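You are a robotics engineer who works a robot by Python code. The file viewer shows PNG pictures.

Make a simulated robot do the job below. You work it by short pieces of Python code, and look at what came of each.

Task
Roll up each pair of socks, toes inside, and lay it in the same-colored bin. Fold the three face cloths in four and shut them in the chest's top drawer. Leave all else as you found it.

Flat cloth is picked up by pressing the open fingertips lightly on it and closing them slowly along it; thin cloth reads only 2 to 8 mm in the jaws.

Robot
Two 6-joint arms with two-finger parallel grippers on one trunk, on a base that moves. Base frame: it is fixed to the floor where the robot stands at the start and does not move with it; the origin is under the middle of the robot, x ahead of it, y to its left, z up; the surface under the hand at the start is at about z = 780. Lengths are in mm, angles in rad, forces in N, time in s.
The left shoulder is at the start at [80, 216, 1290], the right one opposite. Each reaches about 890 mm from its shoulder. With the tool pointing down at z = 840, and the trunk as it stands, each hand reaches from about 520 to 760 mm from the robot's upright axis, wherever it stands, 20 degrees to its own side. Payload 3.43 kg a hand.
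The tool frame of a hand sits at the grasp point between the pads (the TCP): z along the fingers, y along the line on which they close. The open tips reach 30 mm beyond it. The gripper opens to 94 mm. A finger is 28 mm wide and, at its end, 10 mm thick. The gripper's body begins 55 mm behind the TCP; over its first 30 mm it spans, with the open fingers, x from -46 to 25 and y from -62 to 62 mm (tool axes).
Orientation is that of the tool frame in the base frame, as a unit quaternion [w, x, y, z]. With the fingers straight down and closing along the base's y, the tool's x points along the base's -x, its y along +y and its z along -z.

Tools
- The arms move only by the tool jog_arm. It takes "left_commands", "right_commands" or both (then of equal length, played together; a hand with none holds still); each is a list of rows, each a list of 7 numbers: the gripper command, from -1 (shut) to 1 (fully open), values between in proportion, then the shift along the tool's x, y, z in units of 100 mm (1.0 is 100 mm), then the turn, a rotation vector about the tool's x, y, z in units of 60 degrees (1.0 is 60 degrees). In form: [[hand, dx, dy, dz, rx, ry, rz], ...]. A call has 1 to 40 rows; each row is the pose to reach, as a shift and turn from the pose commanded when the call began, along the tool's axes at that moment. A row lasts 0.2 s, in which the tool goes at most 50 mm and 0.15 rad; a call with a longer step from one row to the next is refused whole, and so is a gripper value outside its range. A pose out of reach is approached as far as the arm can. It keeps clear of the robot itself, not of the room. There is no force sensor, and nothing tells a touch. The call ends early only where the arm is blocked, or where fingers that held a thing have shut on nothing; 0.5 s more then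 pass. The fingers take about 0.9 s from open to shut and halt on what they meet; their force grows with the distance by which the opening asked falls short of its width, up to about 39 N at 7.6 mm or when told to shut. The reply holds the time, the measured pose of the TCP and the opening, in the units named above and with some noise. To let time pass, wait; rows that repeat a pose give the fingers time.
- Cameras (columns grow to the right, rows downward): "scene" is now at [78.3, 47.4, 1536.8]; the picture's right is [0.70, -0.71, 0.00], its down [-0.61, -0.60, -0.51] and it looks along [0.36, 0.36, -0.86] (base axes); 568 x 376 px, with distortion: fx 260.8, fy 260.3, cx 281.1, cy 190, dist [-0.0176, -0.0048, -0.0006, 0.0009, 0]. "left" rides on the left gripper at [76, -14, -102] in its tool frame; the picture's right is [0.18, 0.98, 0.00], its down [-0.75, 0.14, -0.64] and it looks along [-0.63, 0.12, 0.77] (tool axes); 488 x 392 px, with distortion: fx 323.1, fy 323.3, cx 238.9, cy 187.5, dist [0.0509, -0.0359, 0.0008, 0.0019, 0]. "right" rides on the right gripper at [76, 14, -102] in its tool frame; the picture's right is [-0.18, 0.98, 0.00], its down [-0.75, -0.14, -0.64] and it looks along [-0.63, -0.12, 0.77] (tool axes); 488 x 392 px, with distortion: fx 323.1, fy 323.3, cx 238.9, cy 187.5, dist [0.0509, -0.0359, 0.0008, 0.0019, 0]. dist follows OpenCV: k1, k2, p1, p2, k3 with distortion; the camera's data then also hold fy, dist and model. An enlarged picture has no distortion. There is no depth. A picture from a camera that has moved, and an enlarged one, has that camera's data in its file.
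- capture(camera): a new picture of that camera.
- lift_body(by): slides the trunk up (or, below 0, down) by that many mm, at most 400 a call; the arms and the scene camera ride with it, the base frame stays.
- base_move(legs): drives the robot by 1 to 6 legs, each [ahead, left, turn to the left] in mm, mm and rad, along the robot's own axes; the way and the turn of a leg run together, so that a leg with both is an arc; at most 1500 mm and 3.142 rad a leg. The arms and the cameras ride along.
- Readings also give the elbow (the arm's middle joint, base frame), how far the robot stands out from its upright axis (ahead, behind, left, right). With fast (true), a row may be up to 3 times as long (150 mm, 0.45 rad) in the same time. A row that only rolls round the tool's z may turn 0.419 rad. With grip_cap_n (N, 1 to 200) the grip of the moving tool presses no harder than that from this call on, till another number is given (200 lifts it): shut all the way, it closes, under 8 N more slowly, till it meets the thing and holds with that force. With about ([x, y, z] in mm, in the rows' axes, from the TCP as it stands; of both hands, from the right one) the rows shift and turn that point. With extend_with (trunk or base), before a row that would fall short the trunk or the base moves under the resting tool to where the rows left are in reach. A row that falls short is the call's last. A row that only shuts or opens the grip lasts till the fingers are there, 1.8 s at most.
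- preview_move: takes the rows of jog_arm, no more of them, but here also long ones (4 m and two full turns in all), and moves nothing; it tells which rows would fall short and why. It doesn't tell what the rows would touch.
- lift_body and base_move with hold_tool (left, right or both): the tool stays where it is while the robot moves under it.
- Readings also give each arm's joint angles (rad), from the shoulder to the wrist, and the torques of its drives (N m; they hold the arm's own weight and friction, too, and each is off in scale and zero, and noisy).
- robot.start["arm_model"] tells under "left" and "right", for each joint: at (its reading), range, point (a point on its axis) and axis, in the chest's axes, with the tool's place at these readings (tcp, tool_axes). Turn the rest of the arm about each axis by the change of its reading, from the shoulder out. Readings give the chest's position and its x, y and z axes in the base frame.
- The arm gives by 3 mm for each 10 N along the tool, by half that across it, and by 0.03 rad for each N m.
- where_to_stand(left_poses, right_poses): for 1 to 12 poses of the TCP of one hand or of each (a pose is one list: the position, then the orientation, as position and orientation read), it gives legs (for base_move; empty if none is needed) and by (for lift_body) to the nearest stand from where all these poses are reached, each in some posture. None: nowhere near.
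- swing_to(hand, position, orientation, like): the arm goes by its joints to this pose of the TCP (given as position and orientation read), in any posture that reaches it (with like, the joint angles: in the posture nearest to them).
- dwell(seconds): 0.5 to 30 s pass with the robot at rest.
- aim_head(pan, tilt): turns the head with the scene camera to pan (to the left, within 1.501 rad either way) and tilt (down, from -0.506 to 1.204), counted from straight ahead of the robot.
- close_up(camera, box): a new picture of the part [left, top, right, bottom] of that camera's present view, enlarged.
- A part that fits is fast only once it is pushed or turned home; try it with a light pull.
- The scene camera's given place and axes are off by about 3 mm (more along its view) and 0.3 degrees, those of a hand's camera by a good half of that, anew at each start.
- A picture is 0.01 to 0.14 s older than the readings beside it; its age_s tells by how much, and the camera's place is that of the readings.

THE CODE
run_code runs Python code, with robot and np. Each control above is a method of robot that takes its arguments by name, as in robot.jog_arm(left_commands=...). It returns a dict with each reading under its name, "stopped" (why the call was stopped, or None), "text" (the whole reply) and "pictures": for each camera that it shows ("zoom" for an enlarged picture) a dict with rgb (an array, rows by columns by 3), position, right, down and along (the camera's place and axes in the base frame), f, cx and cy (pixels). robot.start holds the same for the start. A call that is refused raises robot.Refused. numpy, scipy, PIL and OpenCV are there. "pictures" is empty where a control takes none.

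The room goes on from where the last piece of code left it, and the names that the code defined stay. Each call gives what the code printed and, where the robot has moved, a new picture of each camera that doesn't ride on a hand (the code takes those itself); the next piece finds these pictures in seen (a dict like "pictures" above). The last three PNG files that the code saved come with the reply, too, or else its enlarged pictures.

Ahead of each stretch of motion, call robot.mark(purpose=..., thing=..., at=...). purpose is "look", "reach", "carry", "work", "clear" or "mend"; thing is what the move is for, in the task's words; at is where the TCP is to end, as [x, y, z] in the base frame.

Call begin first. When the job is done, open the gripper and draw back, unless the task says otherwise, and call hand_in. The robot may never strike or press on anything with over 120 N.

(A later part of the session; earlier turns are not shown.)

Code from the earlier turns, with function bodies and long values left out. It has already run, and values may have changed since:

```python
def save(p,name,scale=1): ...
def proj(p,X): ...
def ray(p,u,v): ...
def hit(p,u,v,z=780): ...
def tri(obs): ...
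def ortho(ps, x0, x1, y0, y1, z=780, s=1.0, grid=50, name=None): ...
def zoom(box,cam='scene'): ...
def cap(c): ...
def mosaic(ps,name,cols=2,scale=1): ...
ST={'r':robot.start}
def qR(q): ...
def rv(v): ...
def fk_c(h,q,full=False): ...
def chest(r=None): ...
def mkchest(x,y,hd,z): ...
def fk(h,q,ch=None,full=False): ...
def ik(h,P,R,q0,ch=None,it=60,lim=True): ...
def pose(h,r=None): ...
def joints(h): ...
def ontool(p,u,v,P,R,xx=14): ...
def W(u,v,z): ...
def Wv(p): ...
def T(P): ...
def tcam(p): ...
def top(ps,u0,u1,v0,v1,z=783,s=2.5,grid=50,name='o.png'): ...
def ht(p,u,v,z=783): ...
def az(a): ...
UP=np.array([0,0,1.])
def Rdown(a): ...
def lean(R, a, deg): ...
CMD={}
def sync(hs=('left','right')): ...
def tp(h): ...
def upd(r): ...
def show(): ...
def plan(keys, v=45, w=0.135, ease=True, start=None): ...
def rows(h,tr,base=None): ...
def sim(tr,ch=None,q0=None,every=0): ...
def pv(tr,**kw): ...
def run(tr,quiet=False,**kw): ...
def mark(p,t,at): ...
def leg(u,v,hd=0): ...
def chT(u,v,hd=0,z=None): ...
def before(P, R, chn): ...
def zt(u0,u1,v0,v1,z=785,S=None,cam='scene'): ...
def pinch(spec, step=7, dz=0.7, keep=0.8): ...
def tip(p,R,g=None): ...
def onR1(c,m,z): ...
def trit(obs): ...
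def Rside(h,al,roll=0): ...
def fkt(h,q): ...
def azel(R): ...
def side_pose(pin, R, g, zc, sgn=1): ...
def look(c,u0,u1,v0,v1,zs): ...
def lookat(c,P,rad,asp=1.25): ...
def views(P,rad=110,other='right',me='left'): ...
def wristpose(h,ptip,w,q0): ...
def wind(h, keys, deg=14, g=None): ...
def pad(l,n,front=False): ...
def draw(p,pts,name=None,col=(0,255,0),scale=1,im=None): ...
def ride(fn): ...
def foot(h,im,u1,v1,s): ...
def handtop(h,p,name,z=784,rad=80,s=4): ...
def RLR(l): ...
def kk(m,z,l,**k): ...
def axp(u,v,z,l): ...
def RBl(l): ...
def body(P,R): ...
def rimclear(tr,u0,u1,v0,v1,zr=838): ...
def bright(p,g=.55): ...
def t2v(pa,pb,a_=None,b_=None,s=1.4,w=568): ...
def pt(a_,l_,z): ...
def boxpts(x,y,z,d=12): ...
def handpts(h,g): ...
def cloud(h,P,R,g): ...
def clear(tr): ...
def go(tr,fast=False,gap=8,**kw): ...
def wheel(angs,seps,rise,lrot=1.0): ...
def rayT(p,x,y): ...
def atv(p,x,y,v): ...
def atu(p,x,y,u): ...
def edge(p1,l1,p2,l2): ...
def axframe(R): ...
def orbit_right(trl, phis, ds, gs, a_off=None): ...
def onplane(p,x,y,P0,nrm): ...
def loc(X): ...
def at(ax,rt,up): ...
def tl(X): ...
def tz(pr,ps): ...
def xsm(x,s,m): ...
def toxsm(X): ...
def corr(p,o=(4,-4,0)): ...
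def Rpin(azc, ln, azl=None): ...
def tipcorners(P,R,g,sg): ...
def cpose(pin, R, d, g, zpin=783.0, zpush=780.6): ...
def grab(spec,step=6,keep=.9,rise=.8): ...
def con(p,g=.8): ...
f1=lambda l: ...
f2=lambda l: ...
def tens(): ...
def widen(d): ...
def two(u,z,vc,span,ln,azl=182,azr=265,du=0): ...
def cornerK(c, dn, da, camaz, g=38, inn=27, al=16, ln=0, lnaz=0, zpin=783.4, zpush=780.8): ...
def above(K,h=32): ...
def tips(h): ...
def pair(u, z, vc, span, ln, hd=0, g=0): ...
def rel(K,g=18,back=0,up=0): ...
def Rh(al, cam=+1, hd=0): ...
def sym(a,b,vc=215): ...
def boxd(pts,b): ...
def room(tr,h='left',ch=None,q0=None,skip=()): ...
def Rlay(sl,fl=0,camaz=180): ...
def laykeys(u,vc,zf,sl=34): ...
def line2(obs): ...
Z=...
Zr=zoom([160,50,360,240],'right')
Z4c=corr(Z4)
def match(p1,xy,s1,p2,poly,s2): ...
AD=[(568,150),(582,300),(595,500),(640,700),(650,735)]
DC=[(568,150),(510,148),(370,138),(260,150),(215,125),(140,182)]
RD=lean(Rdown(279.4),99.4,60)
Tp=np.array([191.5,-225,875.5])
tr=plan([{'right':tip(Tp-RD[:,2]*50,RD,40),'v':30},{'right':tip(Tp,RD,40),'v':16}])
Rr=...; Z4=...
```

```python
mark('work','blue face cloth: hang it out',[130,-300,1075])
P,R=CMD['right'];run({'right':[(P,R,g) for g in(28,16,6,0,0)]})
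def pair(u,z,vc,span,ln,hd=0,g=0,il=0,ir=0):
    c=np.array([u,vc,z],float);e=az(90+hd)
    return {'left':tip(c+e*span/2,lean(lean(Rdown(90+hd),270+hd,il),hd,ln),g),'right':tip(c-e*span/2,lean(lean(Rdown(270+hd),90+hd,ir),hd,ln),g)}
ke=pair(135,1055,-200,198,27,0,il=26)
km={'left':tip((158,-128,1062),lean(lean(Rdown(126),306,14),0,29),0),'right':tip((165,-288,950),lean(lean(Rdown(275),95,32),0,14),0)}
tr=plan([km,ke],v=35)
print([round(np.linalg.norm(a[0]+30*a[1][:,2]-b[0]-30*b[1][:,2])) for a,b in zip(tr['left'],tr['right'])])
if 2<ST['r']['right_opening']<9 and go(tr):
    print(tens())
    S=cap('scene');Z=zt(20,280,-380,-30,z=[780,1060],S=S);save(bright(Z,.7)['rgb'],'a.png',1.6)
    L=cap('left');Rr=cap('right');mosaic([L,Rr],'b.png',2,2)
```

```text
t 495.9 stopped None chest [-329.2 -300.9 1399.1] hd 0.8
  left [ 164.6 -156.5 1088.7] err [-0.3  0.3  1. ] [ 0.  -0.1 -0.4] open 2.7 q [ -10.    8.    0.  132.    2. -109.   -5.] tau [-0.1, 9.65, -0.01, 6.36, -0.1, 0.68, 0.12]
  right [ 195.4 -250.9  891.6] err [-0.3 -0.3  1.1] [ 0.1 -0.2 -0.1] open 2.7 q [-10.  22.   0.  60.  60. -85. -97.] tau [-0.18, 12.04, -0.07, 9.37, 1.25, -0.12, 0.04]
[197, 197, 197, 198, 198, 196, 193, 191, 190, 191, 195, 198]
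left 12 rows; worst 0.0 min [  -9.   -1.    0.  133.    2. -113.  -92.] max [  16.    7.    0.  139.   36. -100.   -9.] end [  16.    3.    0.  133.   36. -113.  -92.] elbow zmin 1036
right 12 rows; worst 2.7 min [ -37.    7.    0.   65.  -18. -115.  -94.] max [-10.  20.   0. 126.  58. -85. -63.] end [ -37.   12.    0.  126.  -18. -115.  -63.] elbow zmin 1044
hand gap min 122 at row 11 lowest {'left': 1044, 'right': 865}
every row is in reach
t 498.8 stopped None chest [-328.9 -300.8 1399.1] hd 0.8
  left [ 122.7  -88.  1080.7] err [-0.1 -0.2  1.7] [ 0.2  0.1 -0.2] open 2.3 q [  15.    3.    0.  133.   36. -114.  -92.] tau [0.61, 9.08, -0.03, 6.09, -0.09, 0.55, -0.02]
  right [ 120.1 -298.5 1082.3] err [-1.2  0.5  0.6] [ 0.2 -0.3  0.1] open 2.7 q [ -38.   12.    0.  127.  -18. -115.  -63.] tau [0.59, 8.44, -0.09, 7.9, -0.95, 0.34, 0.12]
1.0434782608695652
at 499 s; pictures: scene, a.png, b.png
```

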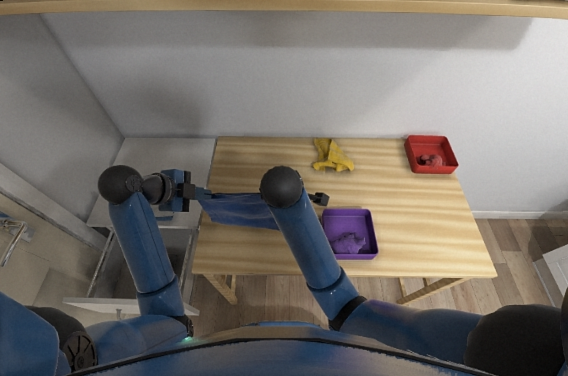

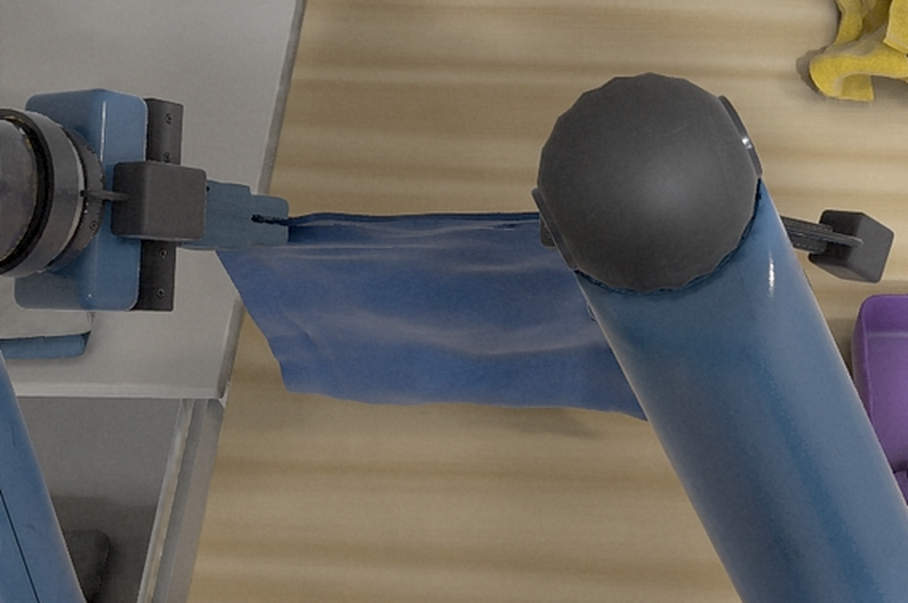

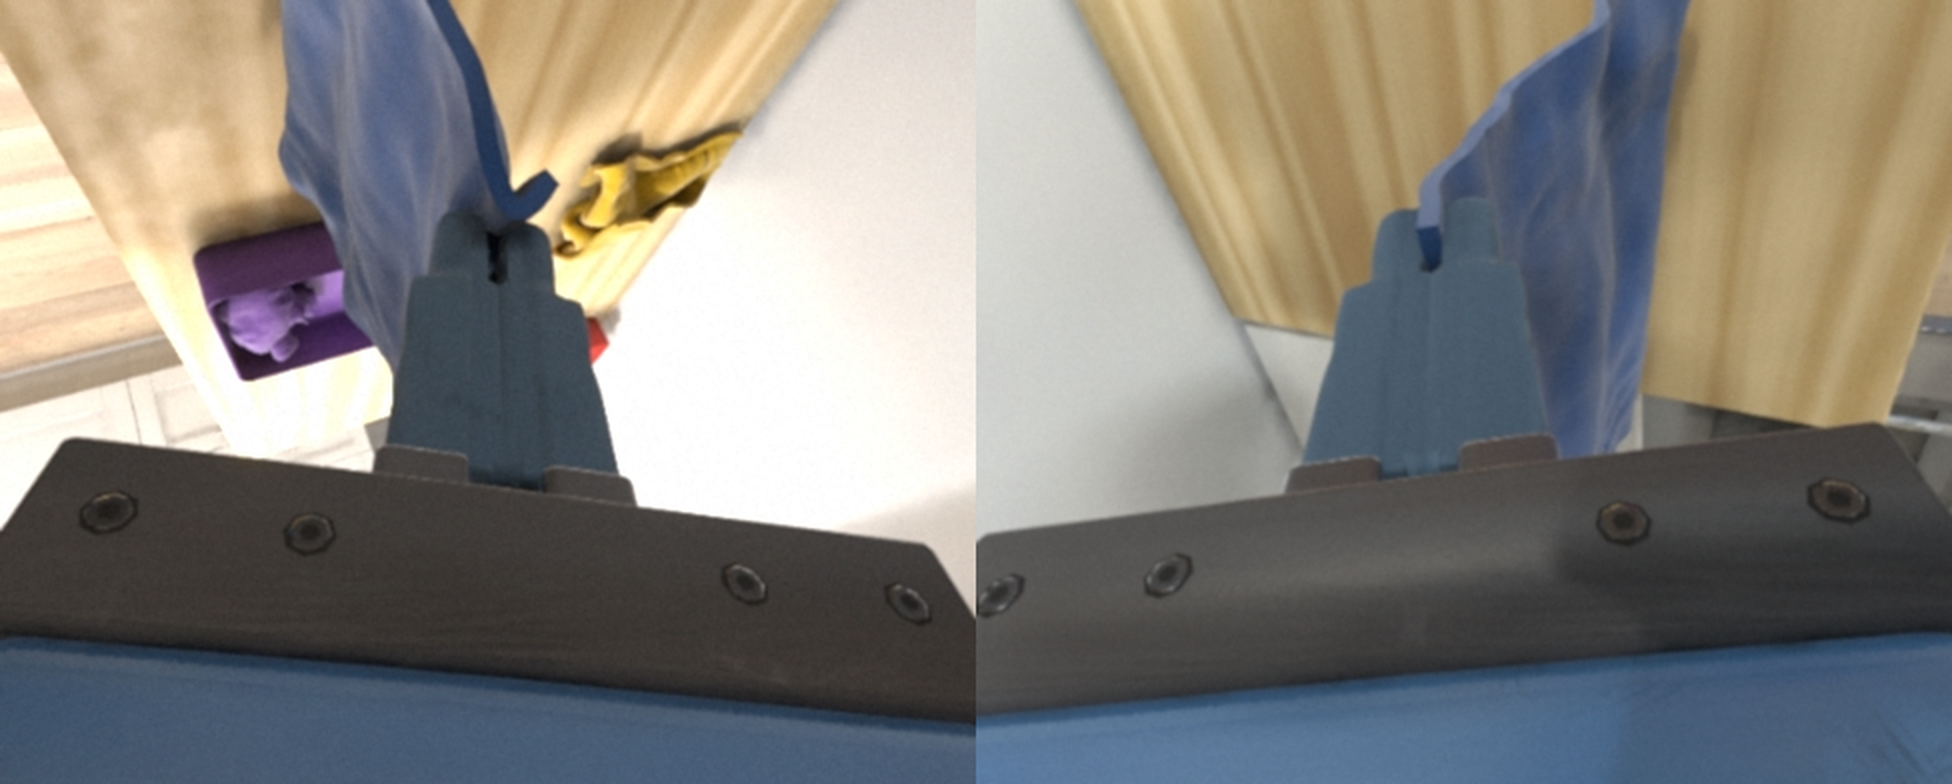

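```python
keys=[pair(150,1020,-201,197,27,il=26),pair(195,968,-203,196,22,il=24),pair(300,885,-205,196,8,il=20)]
tr=plan(keys,v=28)
mark('work','blue face cloth: lay out and fold in half',keys[-1]['left'][0])
if go(tr):
    print(tens())
    S=cap('scene');Z=zt(40,330,-380,-30,z=[780,890],S=S);save(bright(Z,.7)['rgb'],'a.png',1.6)
    top([corr(bright(Z,.7))],60,330,-380,-30,z=783,s=2.5,grid=50,name='o.png')
    L=cap('left');Rr=cap('right');mosaic([L,Rr],'b.png',2,2)
```

```text
left 10 rows; worst 0.0 min [   5.    2.    0.   69.   21. -111.  -96.] max [ 15.  28.   0. 131.  35. -92. -93.] end [  5.  28.   0.  69.  21. -92. -96.] elbow zmin 1038
right 10 rows; worst 0.0 min [ -37.   10.    0.   62.  -18. -113.  -68.] max [-22.  34.   0. 125.  -3. -89. -62.] end [-22.  34.   0.  62.  -3. -89. -68.] elbow zmin 1048
hand gap min 108 at row 9 lowest {'left': 879, 'right': 883}
every row is in reach
t 502.6 stopped None chest [-328.6 -300.7 1399.1] hd 0.8
  left [296.2 -96.7 913.3] err [0.1 0.  0.4] [ 0.2 -0.1 -0.2] open 2.3 q [  5.  28.   0.  69.  21. -92. -96.] tau [0.26, 16.53, -0.12, 7.65, 0.14, 0.2, 0.06]
  right [ 295.7 -302.   916.6] err [-0.1  1.   1.9] [ 0.  -0.2  0.1] open 2.7 q [-22.  34.   0.  62.  -3. -89. -68.] tau [0.5, 14.94, -0.19, 9.72, -0.36, -0.03, 0.04]
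0.6608695652173914
at 503 s; pictures: scene, a.png, o.png, b.png
```

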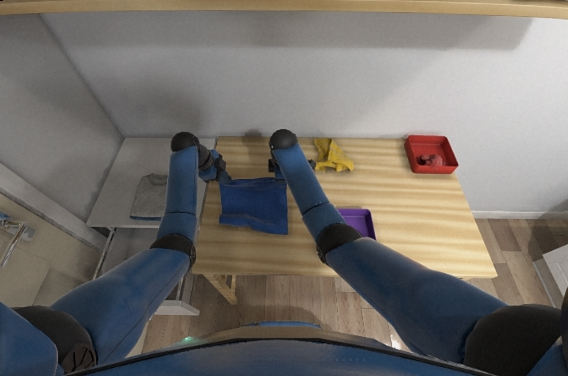

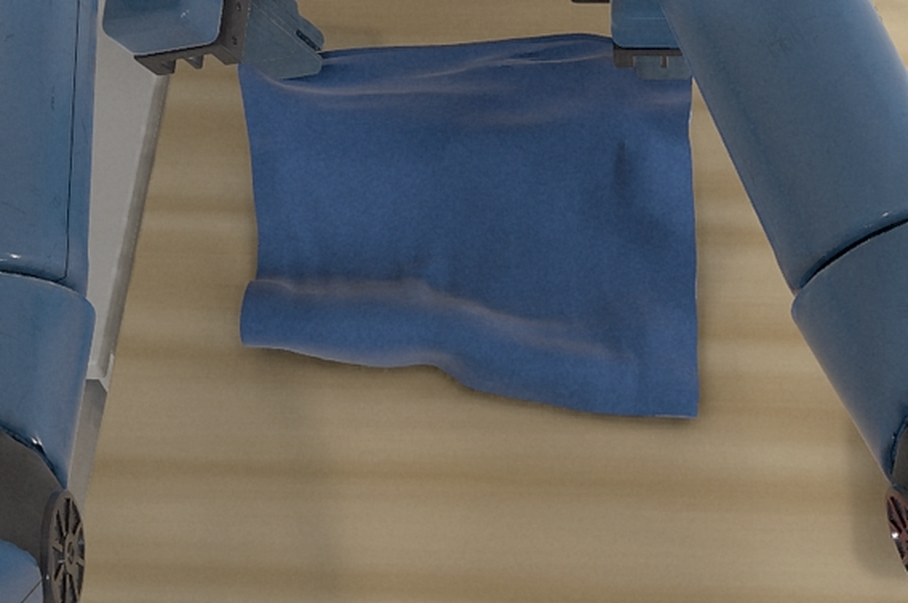

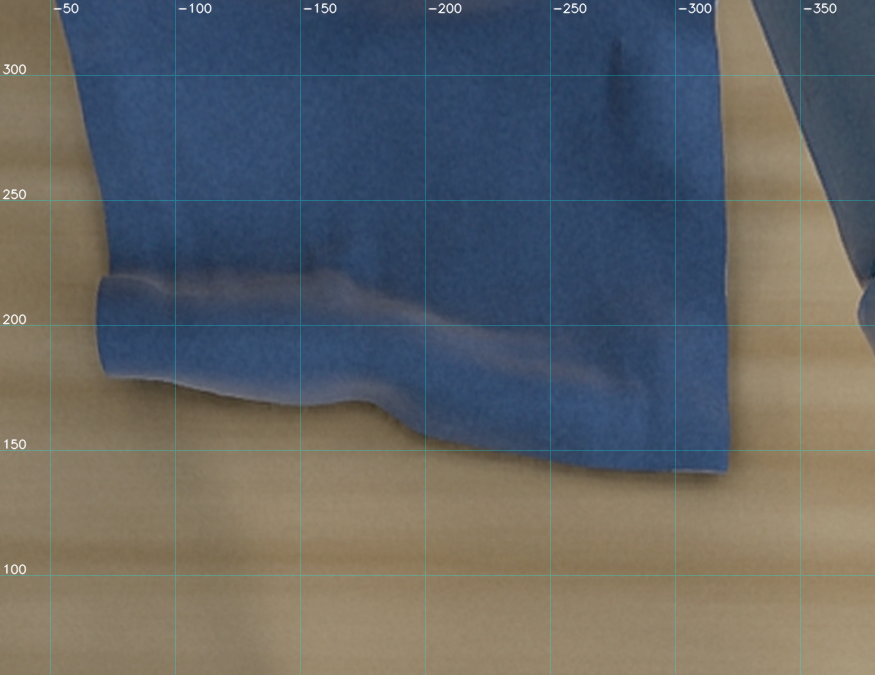

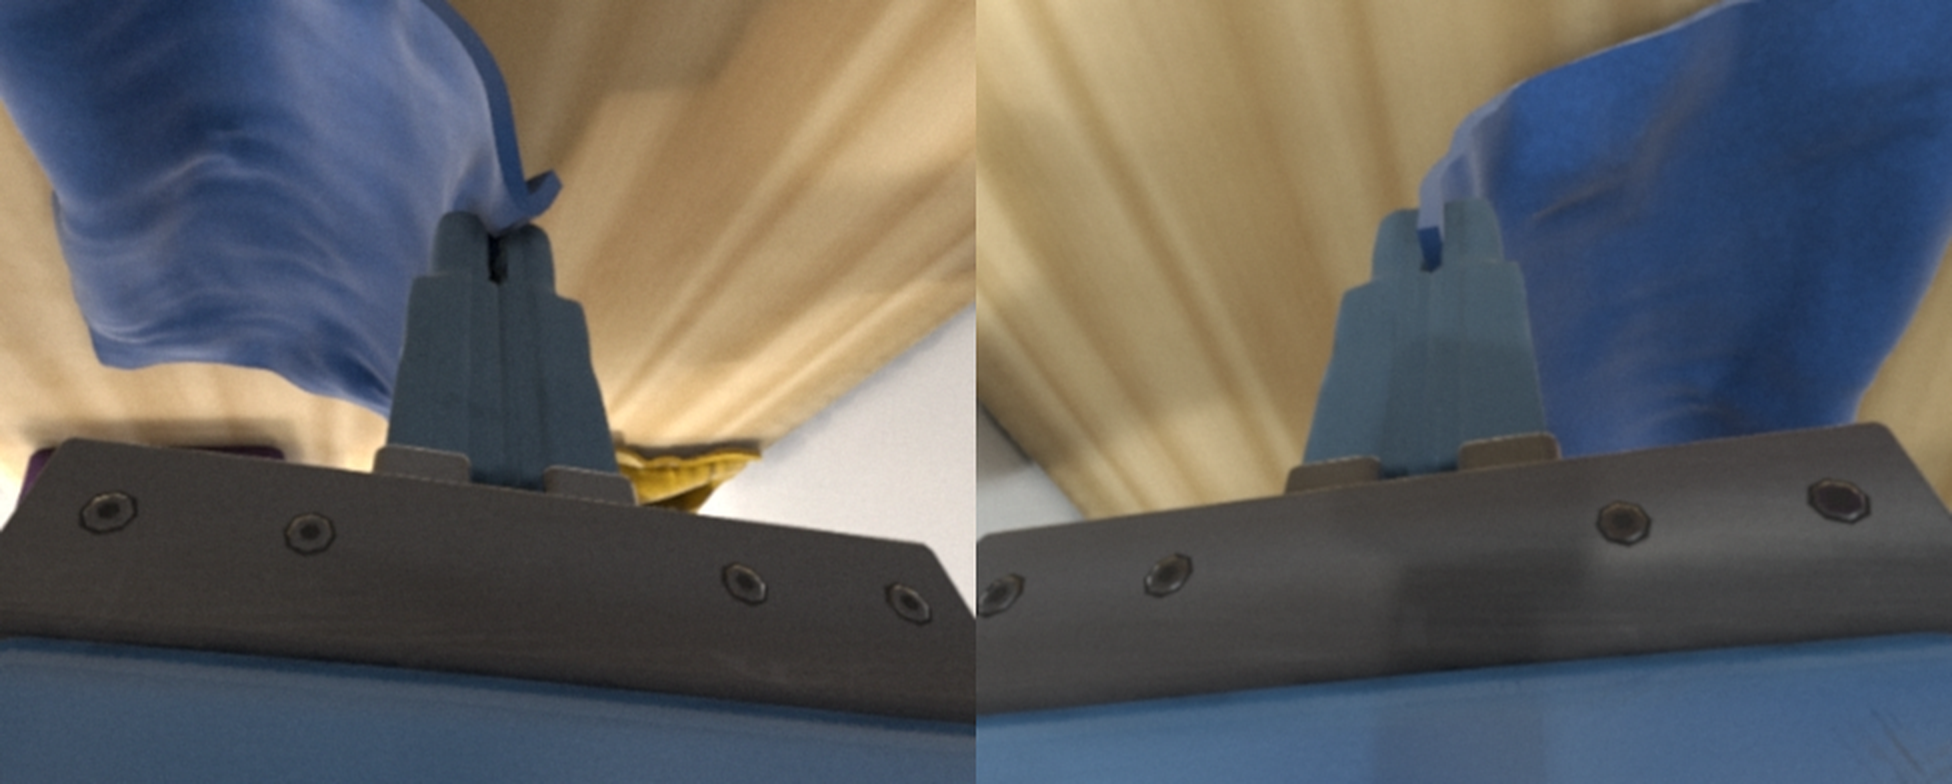

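```python
keys=[pair(358,903,-205,195,20,il=20)]
tr=plan(keys,v=20)
mark('mend','blue face cloth: unroll the tucked corner',keys[-1]['left'][0])
if go(tr):
    S=cap('scene');Z=zt(120,400,-380,-30,z=[780,890],S=S);save(bright(Z,.7)['rgb'],'a.png',1.6)
    top([corr(bright(Z,.7))],120,400,-380,-30,z=783,s=2.5,grid=50,name='o.png')
```

```text
left 4 rows; worst 0.0 min [   5.   29.    0.   66.   21.  -90. -100.] max [  5.  31.   0.  69.  22. -80. -97.] end [   5.   31.    0.   66.   22.  -80. -100.] elbow zmin 1099
right 4 rows; worst 0.0 min [-22.  35.   0.  59.  -8. -87. -68.] max [-21.  36.   0.  61.  -4. -77. -67.] end [-21.  36.   0.  59.  -8. -77. -67.] elbow zmin 1122
hand gap min 107 at row 3 lowest {'left': 881, 'right': 886}
every row is in reach
t 504.6 stopped None chest [-328.9 -300.8 1399.1] hd 0.8
  left [348.3 -97.4 930.7] err [-0.  -0.1  1.2] [ 0.3  0.2 -0.2] open 2.3 q [   5.   31.    0.   66.   22.  -81. -100.] tau [0.21, 17.61, 0.03, 7.94, 0.26, 0.41, 0.06]
  right [ 346.9 -301.6  933. ] err [-0.8  0.9  1.8] [ 0.1 -0.2  0.1] open 2.7 q [-21.  36.   0.  60.  -8. -77. -67.] tau [0.28, 16.0, -0.15, 10.44, -0.38, 0.3, 0.03]
at 505 s; pictures: scene, a.png, o.png
```

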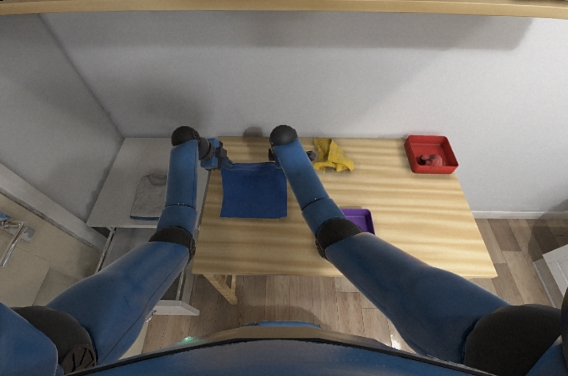

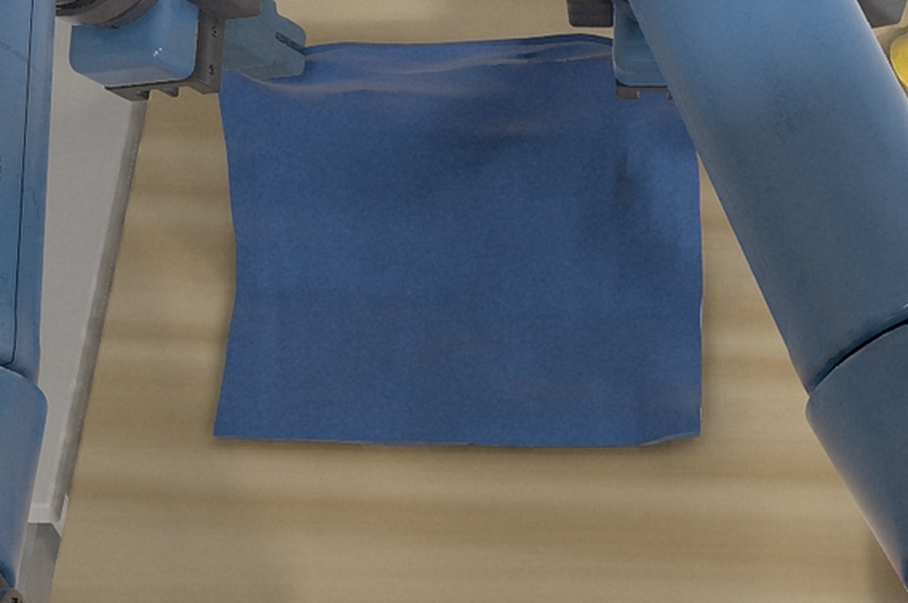

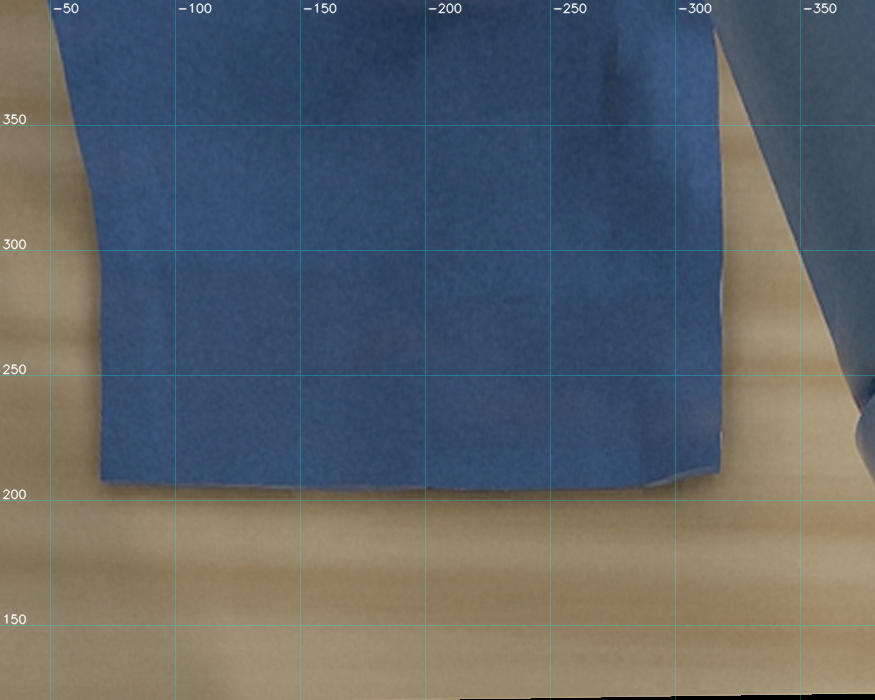

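```python
keys=[pair(325,895,-205,195,22,0.5,il=20),pair(276,868,-205,195,30,1.5,il=20),pair(238,828,-205.5,196,38,2,il=20),pair(219,802,-205.5,196,40,2.3,il=20)]
tr=plan(keys,v=26)
mark('work','blue face cloth: fold in half',keys[-1]['left'][0])
if go(tr):
    S=cap('scene');Z=zt(140,380,-380,-30,z=[780,830],S=S);save(bright(Z,.7)['rgb'],'a.png',1.6)
    L=cap('left');Rr=cap('right');mosaic([L,Rr],'b.png',2,2)
    a=handtop('left',L,'c.png');b=handtop('right',Rr,'c.png');save(np.hstack([a,b]),'c.png')
```

```text
left 9 rows; worst 0.0 min [   5.   -4.    0.   70.   22.  -81. -116.] max [   8.   28.    0.   91.   32.  -52. -100.] end [   8.   -4.    0.   89.   32.  -52. -116.] elbow zmin 1035
right 9 rows; worst 0.0 min [-32.   4.   0.  63. -24. -79. -67.] max [-22.  34.   0.  84.  -8. -53. -50.] end [-32.   4.   0.  82. -24. -53. -50.] elbow zmin 1041
hand gap min 107 at row 3 lowest {'left': 791, 'right': 794}
every row is in reach
t 507.5 stopped None chest [-329.1 -300.8 1399.1] hd 0.8
  left [196.9 -97.5 825. ] err [0.4 0.6 1.4] [-0.   0.1 -0.4] open 2.3 q [   8.   -4.    0.   89.   32.  -52. -117.] tau [-0.06, 8.01, -0.03, 7.86, 0.27, 0.67, 0.07]
  right [ 203.7 -303.3  827.4] err [-0.   0.9  2.4] [ 0.  -0.4  0. ] open 2.7 q [-32.   4.   0.  82. -25. -53. -50.] tau [0.76, 8.37, -0.16, 10.57, -0.67, 0.36, -0.02]
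at 508 s; pictures: scene, a.png, b.png, c.png
```

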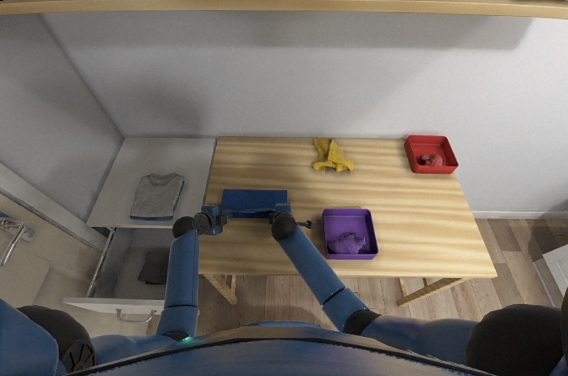

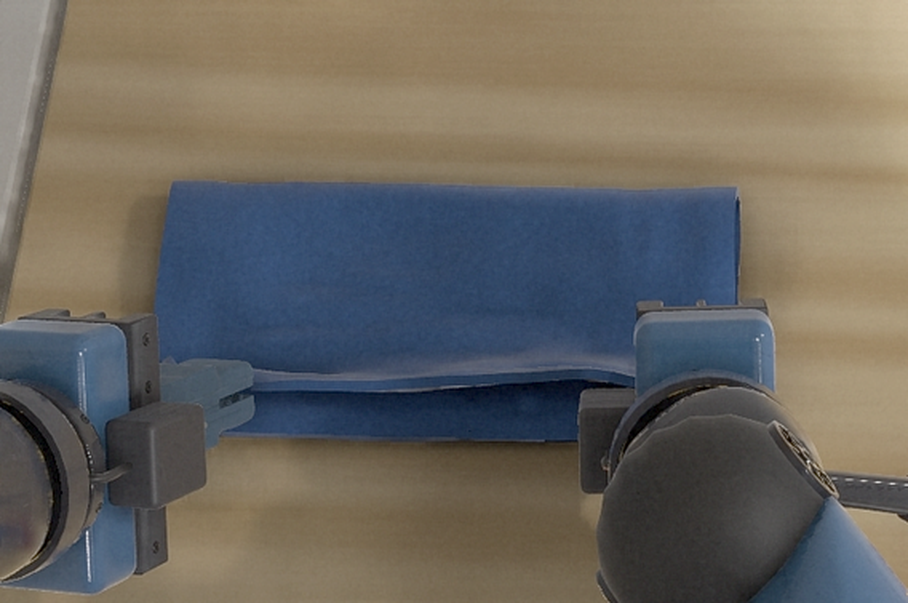

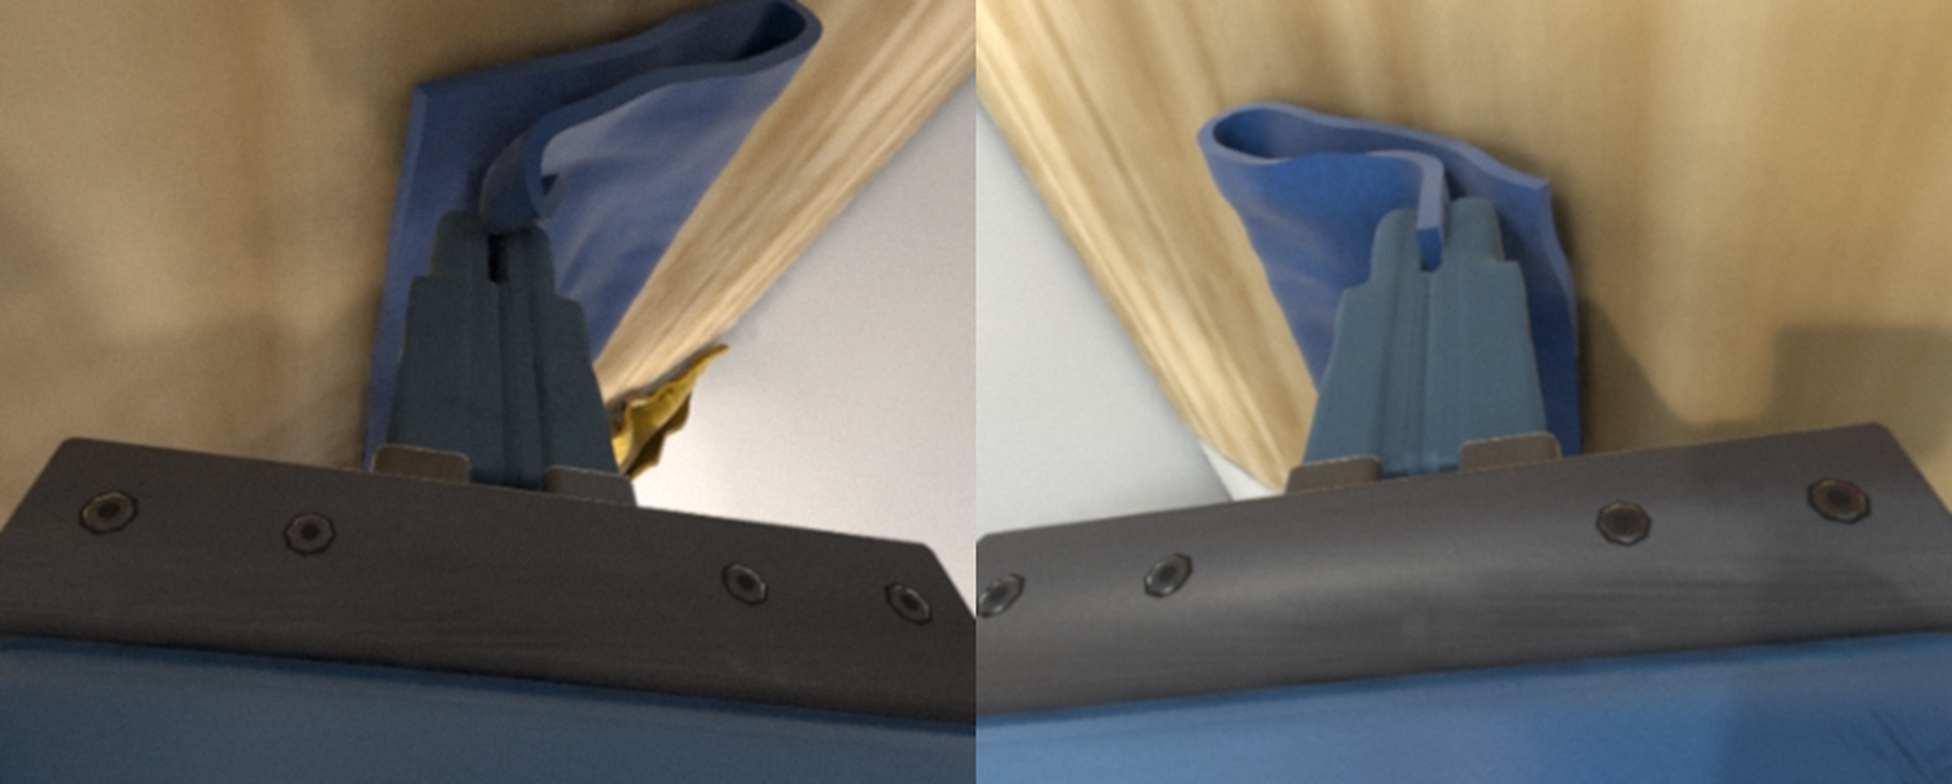

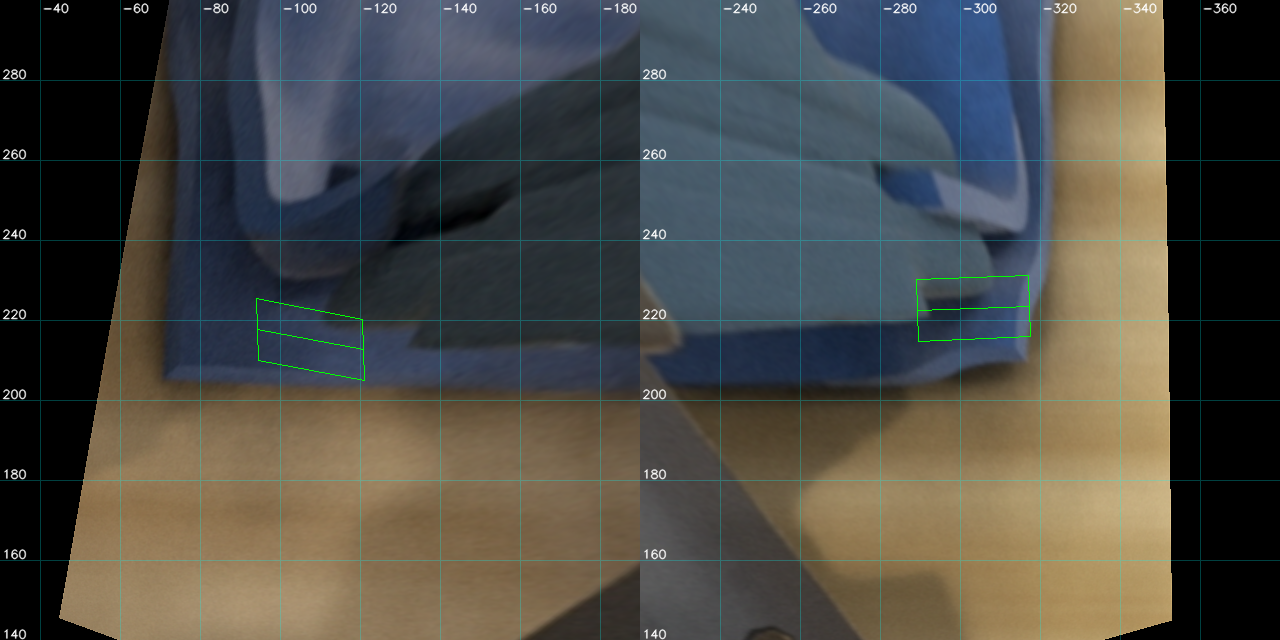

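```python
k0=pair(214,800,-205.5,196,40,2.3,il=20)
keys=[dict(k0,n=1.5),{h:rel(k0[h]) for h in k0}|{'n':2},{h:rel(k0[h],18,0) for h in k0}|{'n':1},{h:rel(k0[h],18,28,0) for h in k0}|{'v':14},{h:rel(k0[h],24,60,40) for h in k0}]
tr=plan(keys,v=35)
mark('clear','blue face cloth',keys[-1]['left'][0])
if go(tr):
    S=cap('scene');Z=zt(150,380,-360,-30,z=[780,800],S=S)
    top([corr(bright(Z,.7))],150,380,-360,-30,z=788,s=2.5,grid=50,name='o.png')
    L=cap('left');Rr=cap('right');mosaic([L,Rr],'b.png',2,2)
    Zg=zt(-20,150,130,340,z=[566,600],S=S);save(bright(Zg,.55)['rgb'],'a.png',1.6)
```

```text
left 10 rows; worst 0.0 min [   8.   -9.    0.   89.   29.  -68. -117.] max [  13.   -4.    0.  110.   32.  -51. -112.] end [  13.   -9.    0.  110.   29.  -68. -112.] elbow zmin 1035
right 10 rows; worst 0.0 min [-35.  -1.   0.  82. -25. -70. -55.] max [-32.   4.   0. 104. -22. -53. -50.] end [-35.  -1.   0. 104. -22. -70. -55.] elbow zmin 1036
hand gap min 108 at row 1 lowest {'left': 789, 'right': 792}
every row is in reach
t 510.2 stopped None chest [-329.5 -300.9 1399.1] hd 0.8
  left [161.9 -77.7 912.7] err [-0.2  1.   1.5] [-0.  -0.  -0.4] open 22.6 q [  13.   -9.    0.  110.   30.  -68. -112.] tau [-0.09, 6.6, 0.05, 7.92, 0.6, 0.73, 0.02]
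  right [ 166.  -305.   917.2] err [-1.8  0.5  1.8] [ 0.  -0.2  0.1] open 23.8 q [-35.  -1.   0. 105. -23. -70. -55.] tau [0.85, 7.37, -0.15, 10.81, -0.55, 0.4, -0.03]
at 510 s; pictures: scene, o.png, b.png, a.png
```

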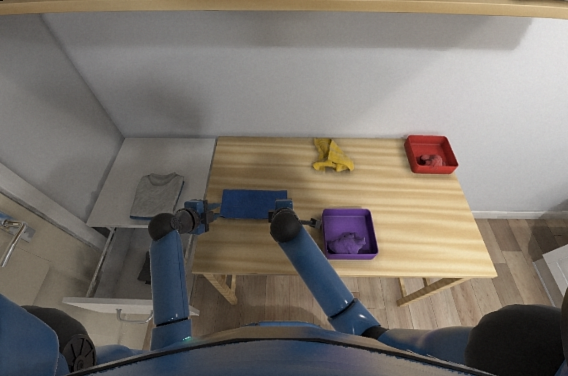

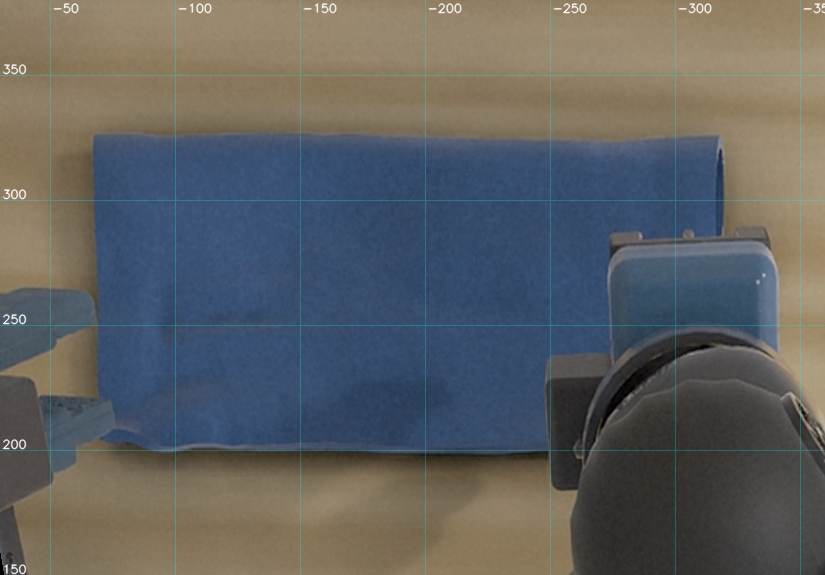

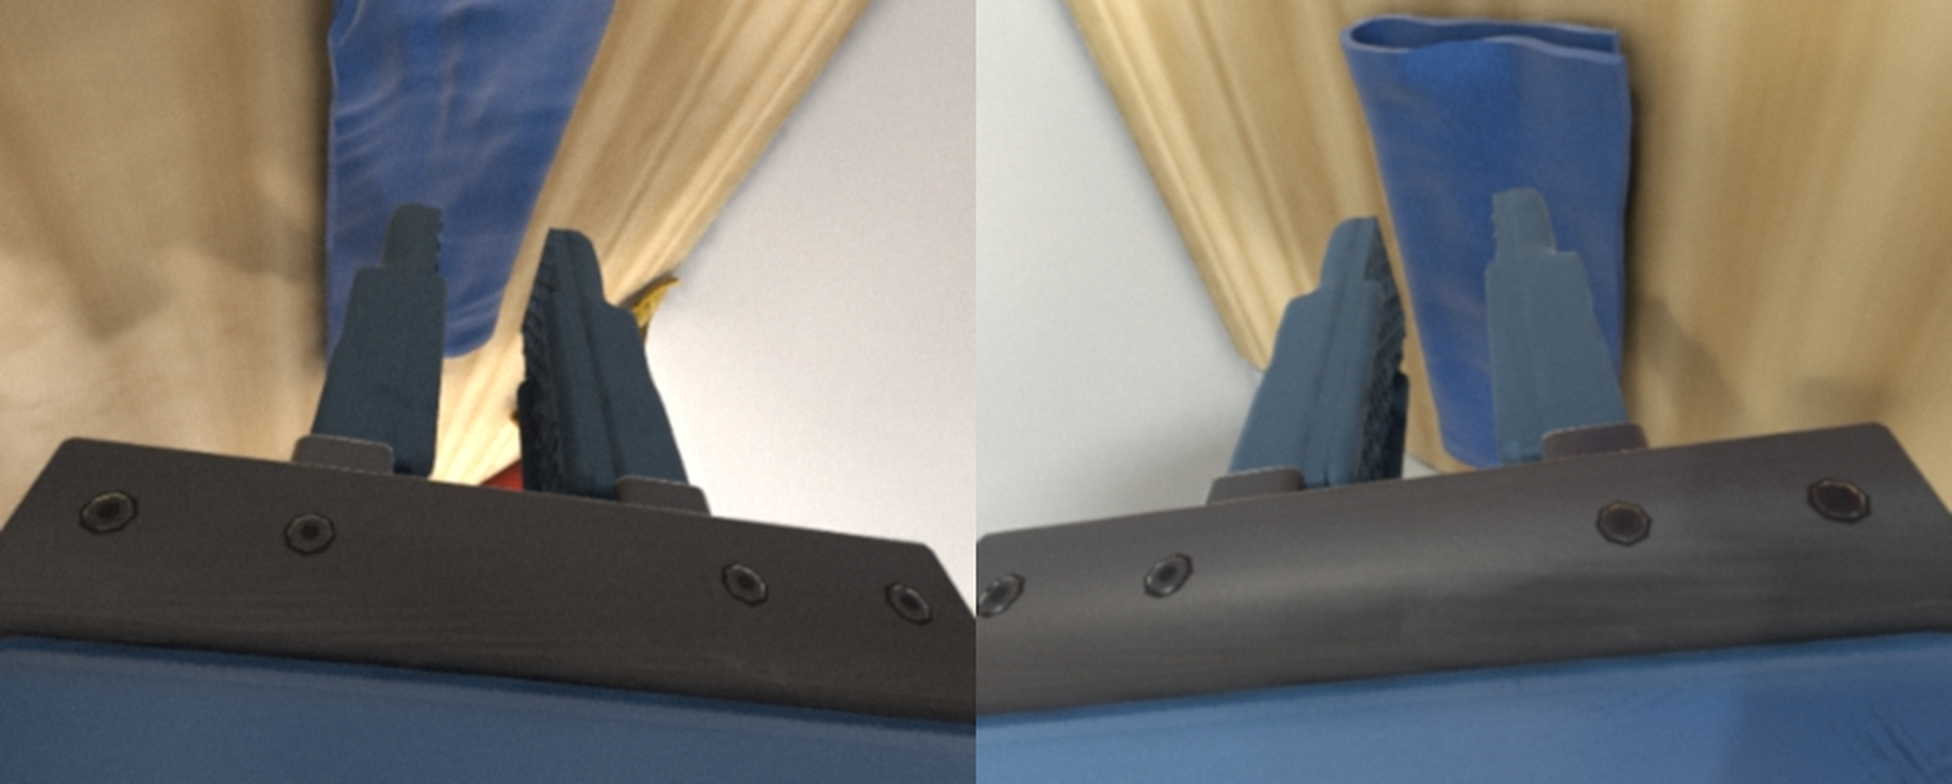

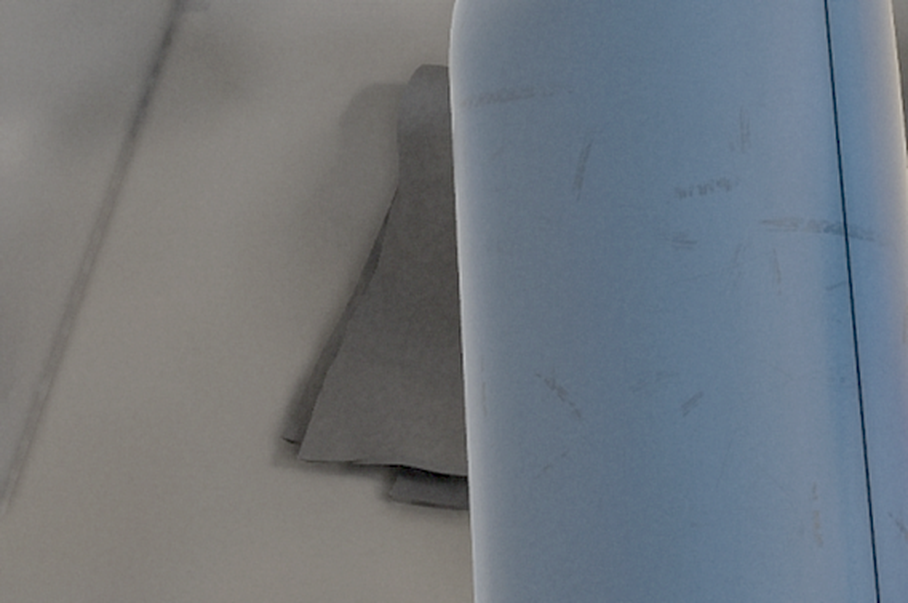

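```python
Kv=tip((62,262,660+80),lean(Rdown(180),0,0),38)
keys=[{'left':tip((130,60,890),lean(Rdown(130),0,22),30),'right':(np.array([185,-400,990.]),lean(Rdown(240),0,40),34)},
      {'left':tip((72,215,830),lean(Rdown(170),0,6),36),'right':(np.array([215,-480,1040.]),lean(Rdown(205),0,38),38)},{'left':Kv}]
tr=plan(keys);room(tr);room(tr,'right')
mark('mend','grey face cloth: even its halves',Kv[0]-UP*80)
if go(tr):
    ride(lambda: robot.lift_body(by=-80));show()
    L=cap('left');save(bright(L,.7)['rgb'],'a.png',2)
    top([bright(L,.7)],-30,170,130,350,z=580,s=4,grid=20,name='o.png')
    S=cap('scene');Zg=zt(-20,150,130,340,z=[566,600],S=S);save(bright(Zg,.55)['rgb'],'b.png',1.6)
```

```text
hand {}
forearm {}
hand {}
forearm {}
left 16 rows; worst 0.0 min [  14.   -9.    0.   58.   -0.  -96. -108.] max [ 47.  21.   0. 114.  28. -69. -48.] end [ 47.  21.   0.  58.  -0. -79. -48.] elbow zmin 1035
right 16 rows; worst 0.0 min [-34.  -3.   0. 106. -22. -89. -54.] max [ -5.   4.   0. 123.  -4. -70. -20.] end [ -5.   4.   0. 123.  -4. -89. -20.] elbow zmin 1035
hand gap min 141 at row 0 lowest {'left': 740, 'right': 884}
every row is in reach
t 513.9 stopped None chest [-329.  -300.6 1399.1] hd 0.8
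  left [ 63.4 264.  773. ] err [1.4 2.  3. ] [ 0.1  0.2 -0.1] open 36.7 q [ 47.  21.   0.  58.  -0. -79. -48.] tau [-0.28, 13.91, -0.01, 7.27, -0.15, 0.11, 0.06]
  right [ 214.4 -479.4 1041.7] err [-0.6  0.6  1.7] [ 0.1 -0.4  0.2] open 36.7 q [ -5.   4.   0. 124.  -4. -89. -20.] tau [-0.24, 7.36, -0.3, 9.3, -0.19, 0.58, 0.03]
t 515.4 stopped None chest [-329.3 -300.8 1319.7] hd 0.8
  left [ 63.5 263.4 692.6] err [1.7 1.5 1.9] [ 0.2  0.1 -0.2] open 36.7 q [ 47.  21.   0.  58.  -0. -79. -48.] tau [0.09, 14.9, -0.02, 6.83, -0.05, 0.12, 0.09]
  right [ 214.2 -479.4  962.8] err [-0.6  0.8  2.1] [-0.  -0.4  0.1] open 36.7 q [ -5.   4.   0. 124.  -4. -89. -20.] tau [-0.13, 7.35, -0.1, 9.1, -0.11, 0.64, 0.08]
at 515 s; pictures: scene, a.png, o.png, b.png
```

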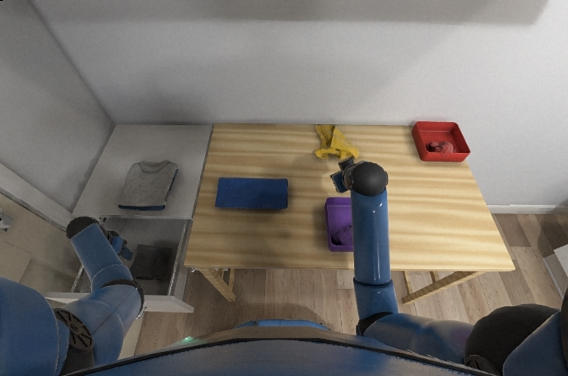

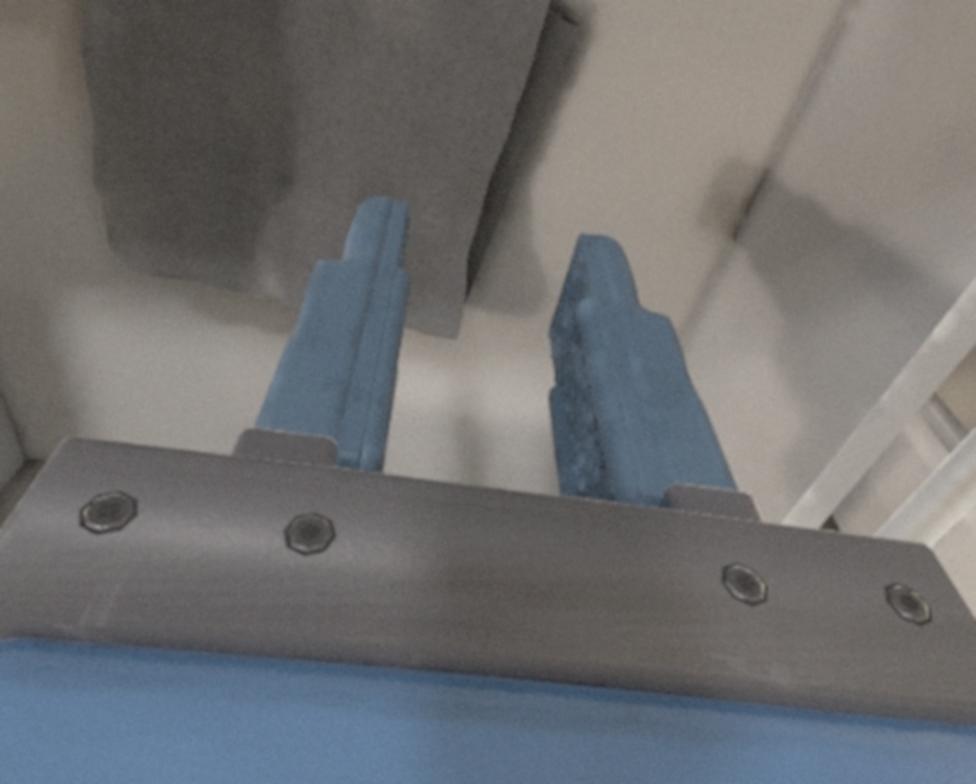

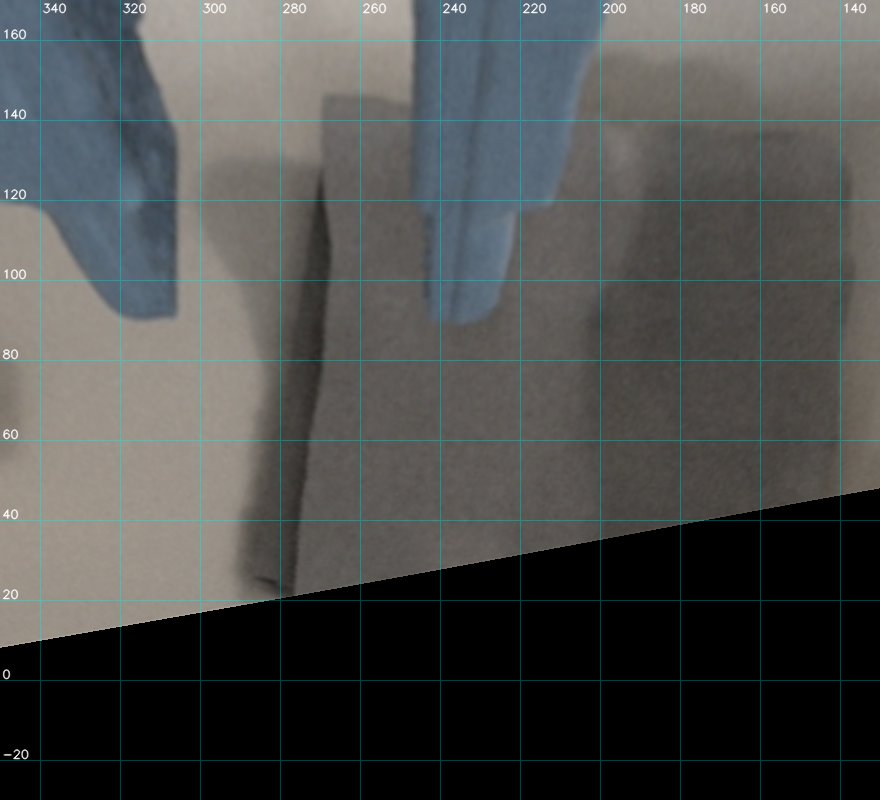

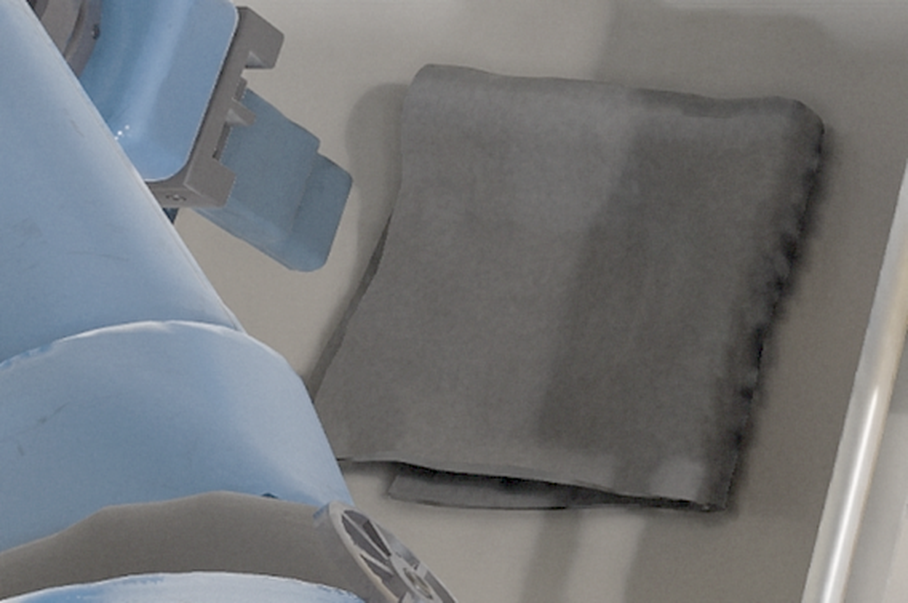

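```python
Zc=corr(Zg)
print('far-left top',trit([(L,458/2,338/2),(Zc,425/1.6,66/1.6)]))
for z in(566,570,574):print(z,'bottom corner',ht(Zc,388/1.6,499/1.6,z).round(),'crease near',ht(Zc,724/1.6,513/1.6,z+4).round(),'inner corner',ht(L,578/2,22/2,z).round())
print('top edge near',match(Zc,(320,398),1.6,L,[(552,0),(510,130),(480,220)],2),match(Zc,(380,272),1.6,L,[(552,0),(510,130),(480,220),(467,300)],2))
Z5=zoom([200,0,340,112],'left');save(bright(Z5,.55)['rgb'],'a.png',1.6)
Z6=lookat('scene',(10,235,572),40);save(bright(Z6,.5)['rgb'],'b.png',1.6)
```

```text
far-left top (array([139.5, 268.9, 587.3]), array([0.8, 0.8]))
566 bottom corner [ 10. 249. 566.] crease near [  6. 144. 570.] inner corner [ 27. 289. 566.]
570 bottom corner [  9. 247. 570.] crease near [  5. 142. 574.] inner corner [ 27. 288. 570.]
574 bottom corner [  8. 245. 574.] crease near [  4. 141. 578.] inner corner [ 26. 287. 574.]
top edge near (0.2, [38.3, 276.8, 570.8], [534.0, 57.0]) (0.2, [78.5, 272.9, 567.3], [496.0, 172.0])
at 515 s; pictures: a.png, b.png
```

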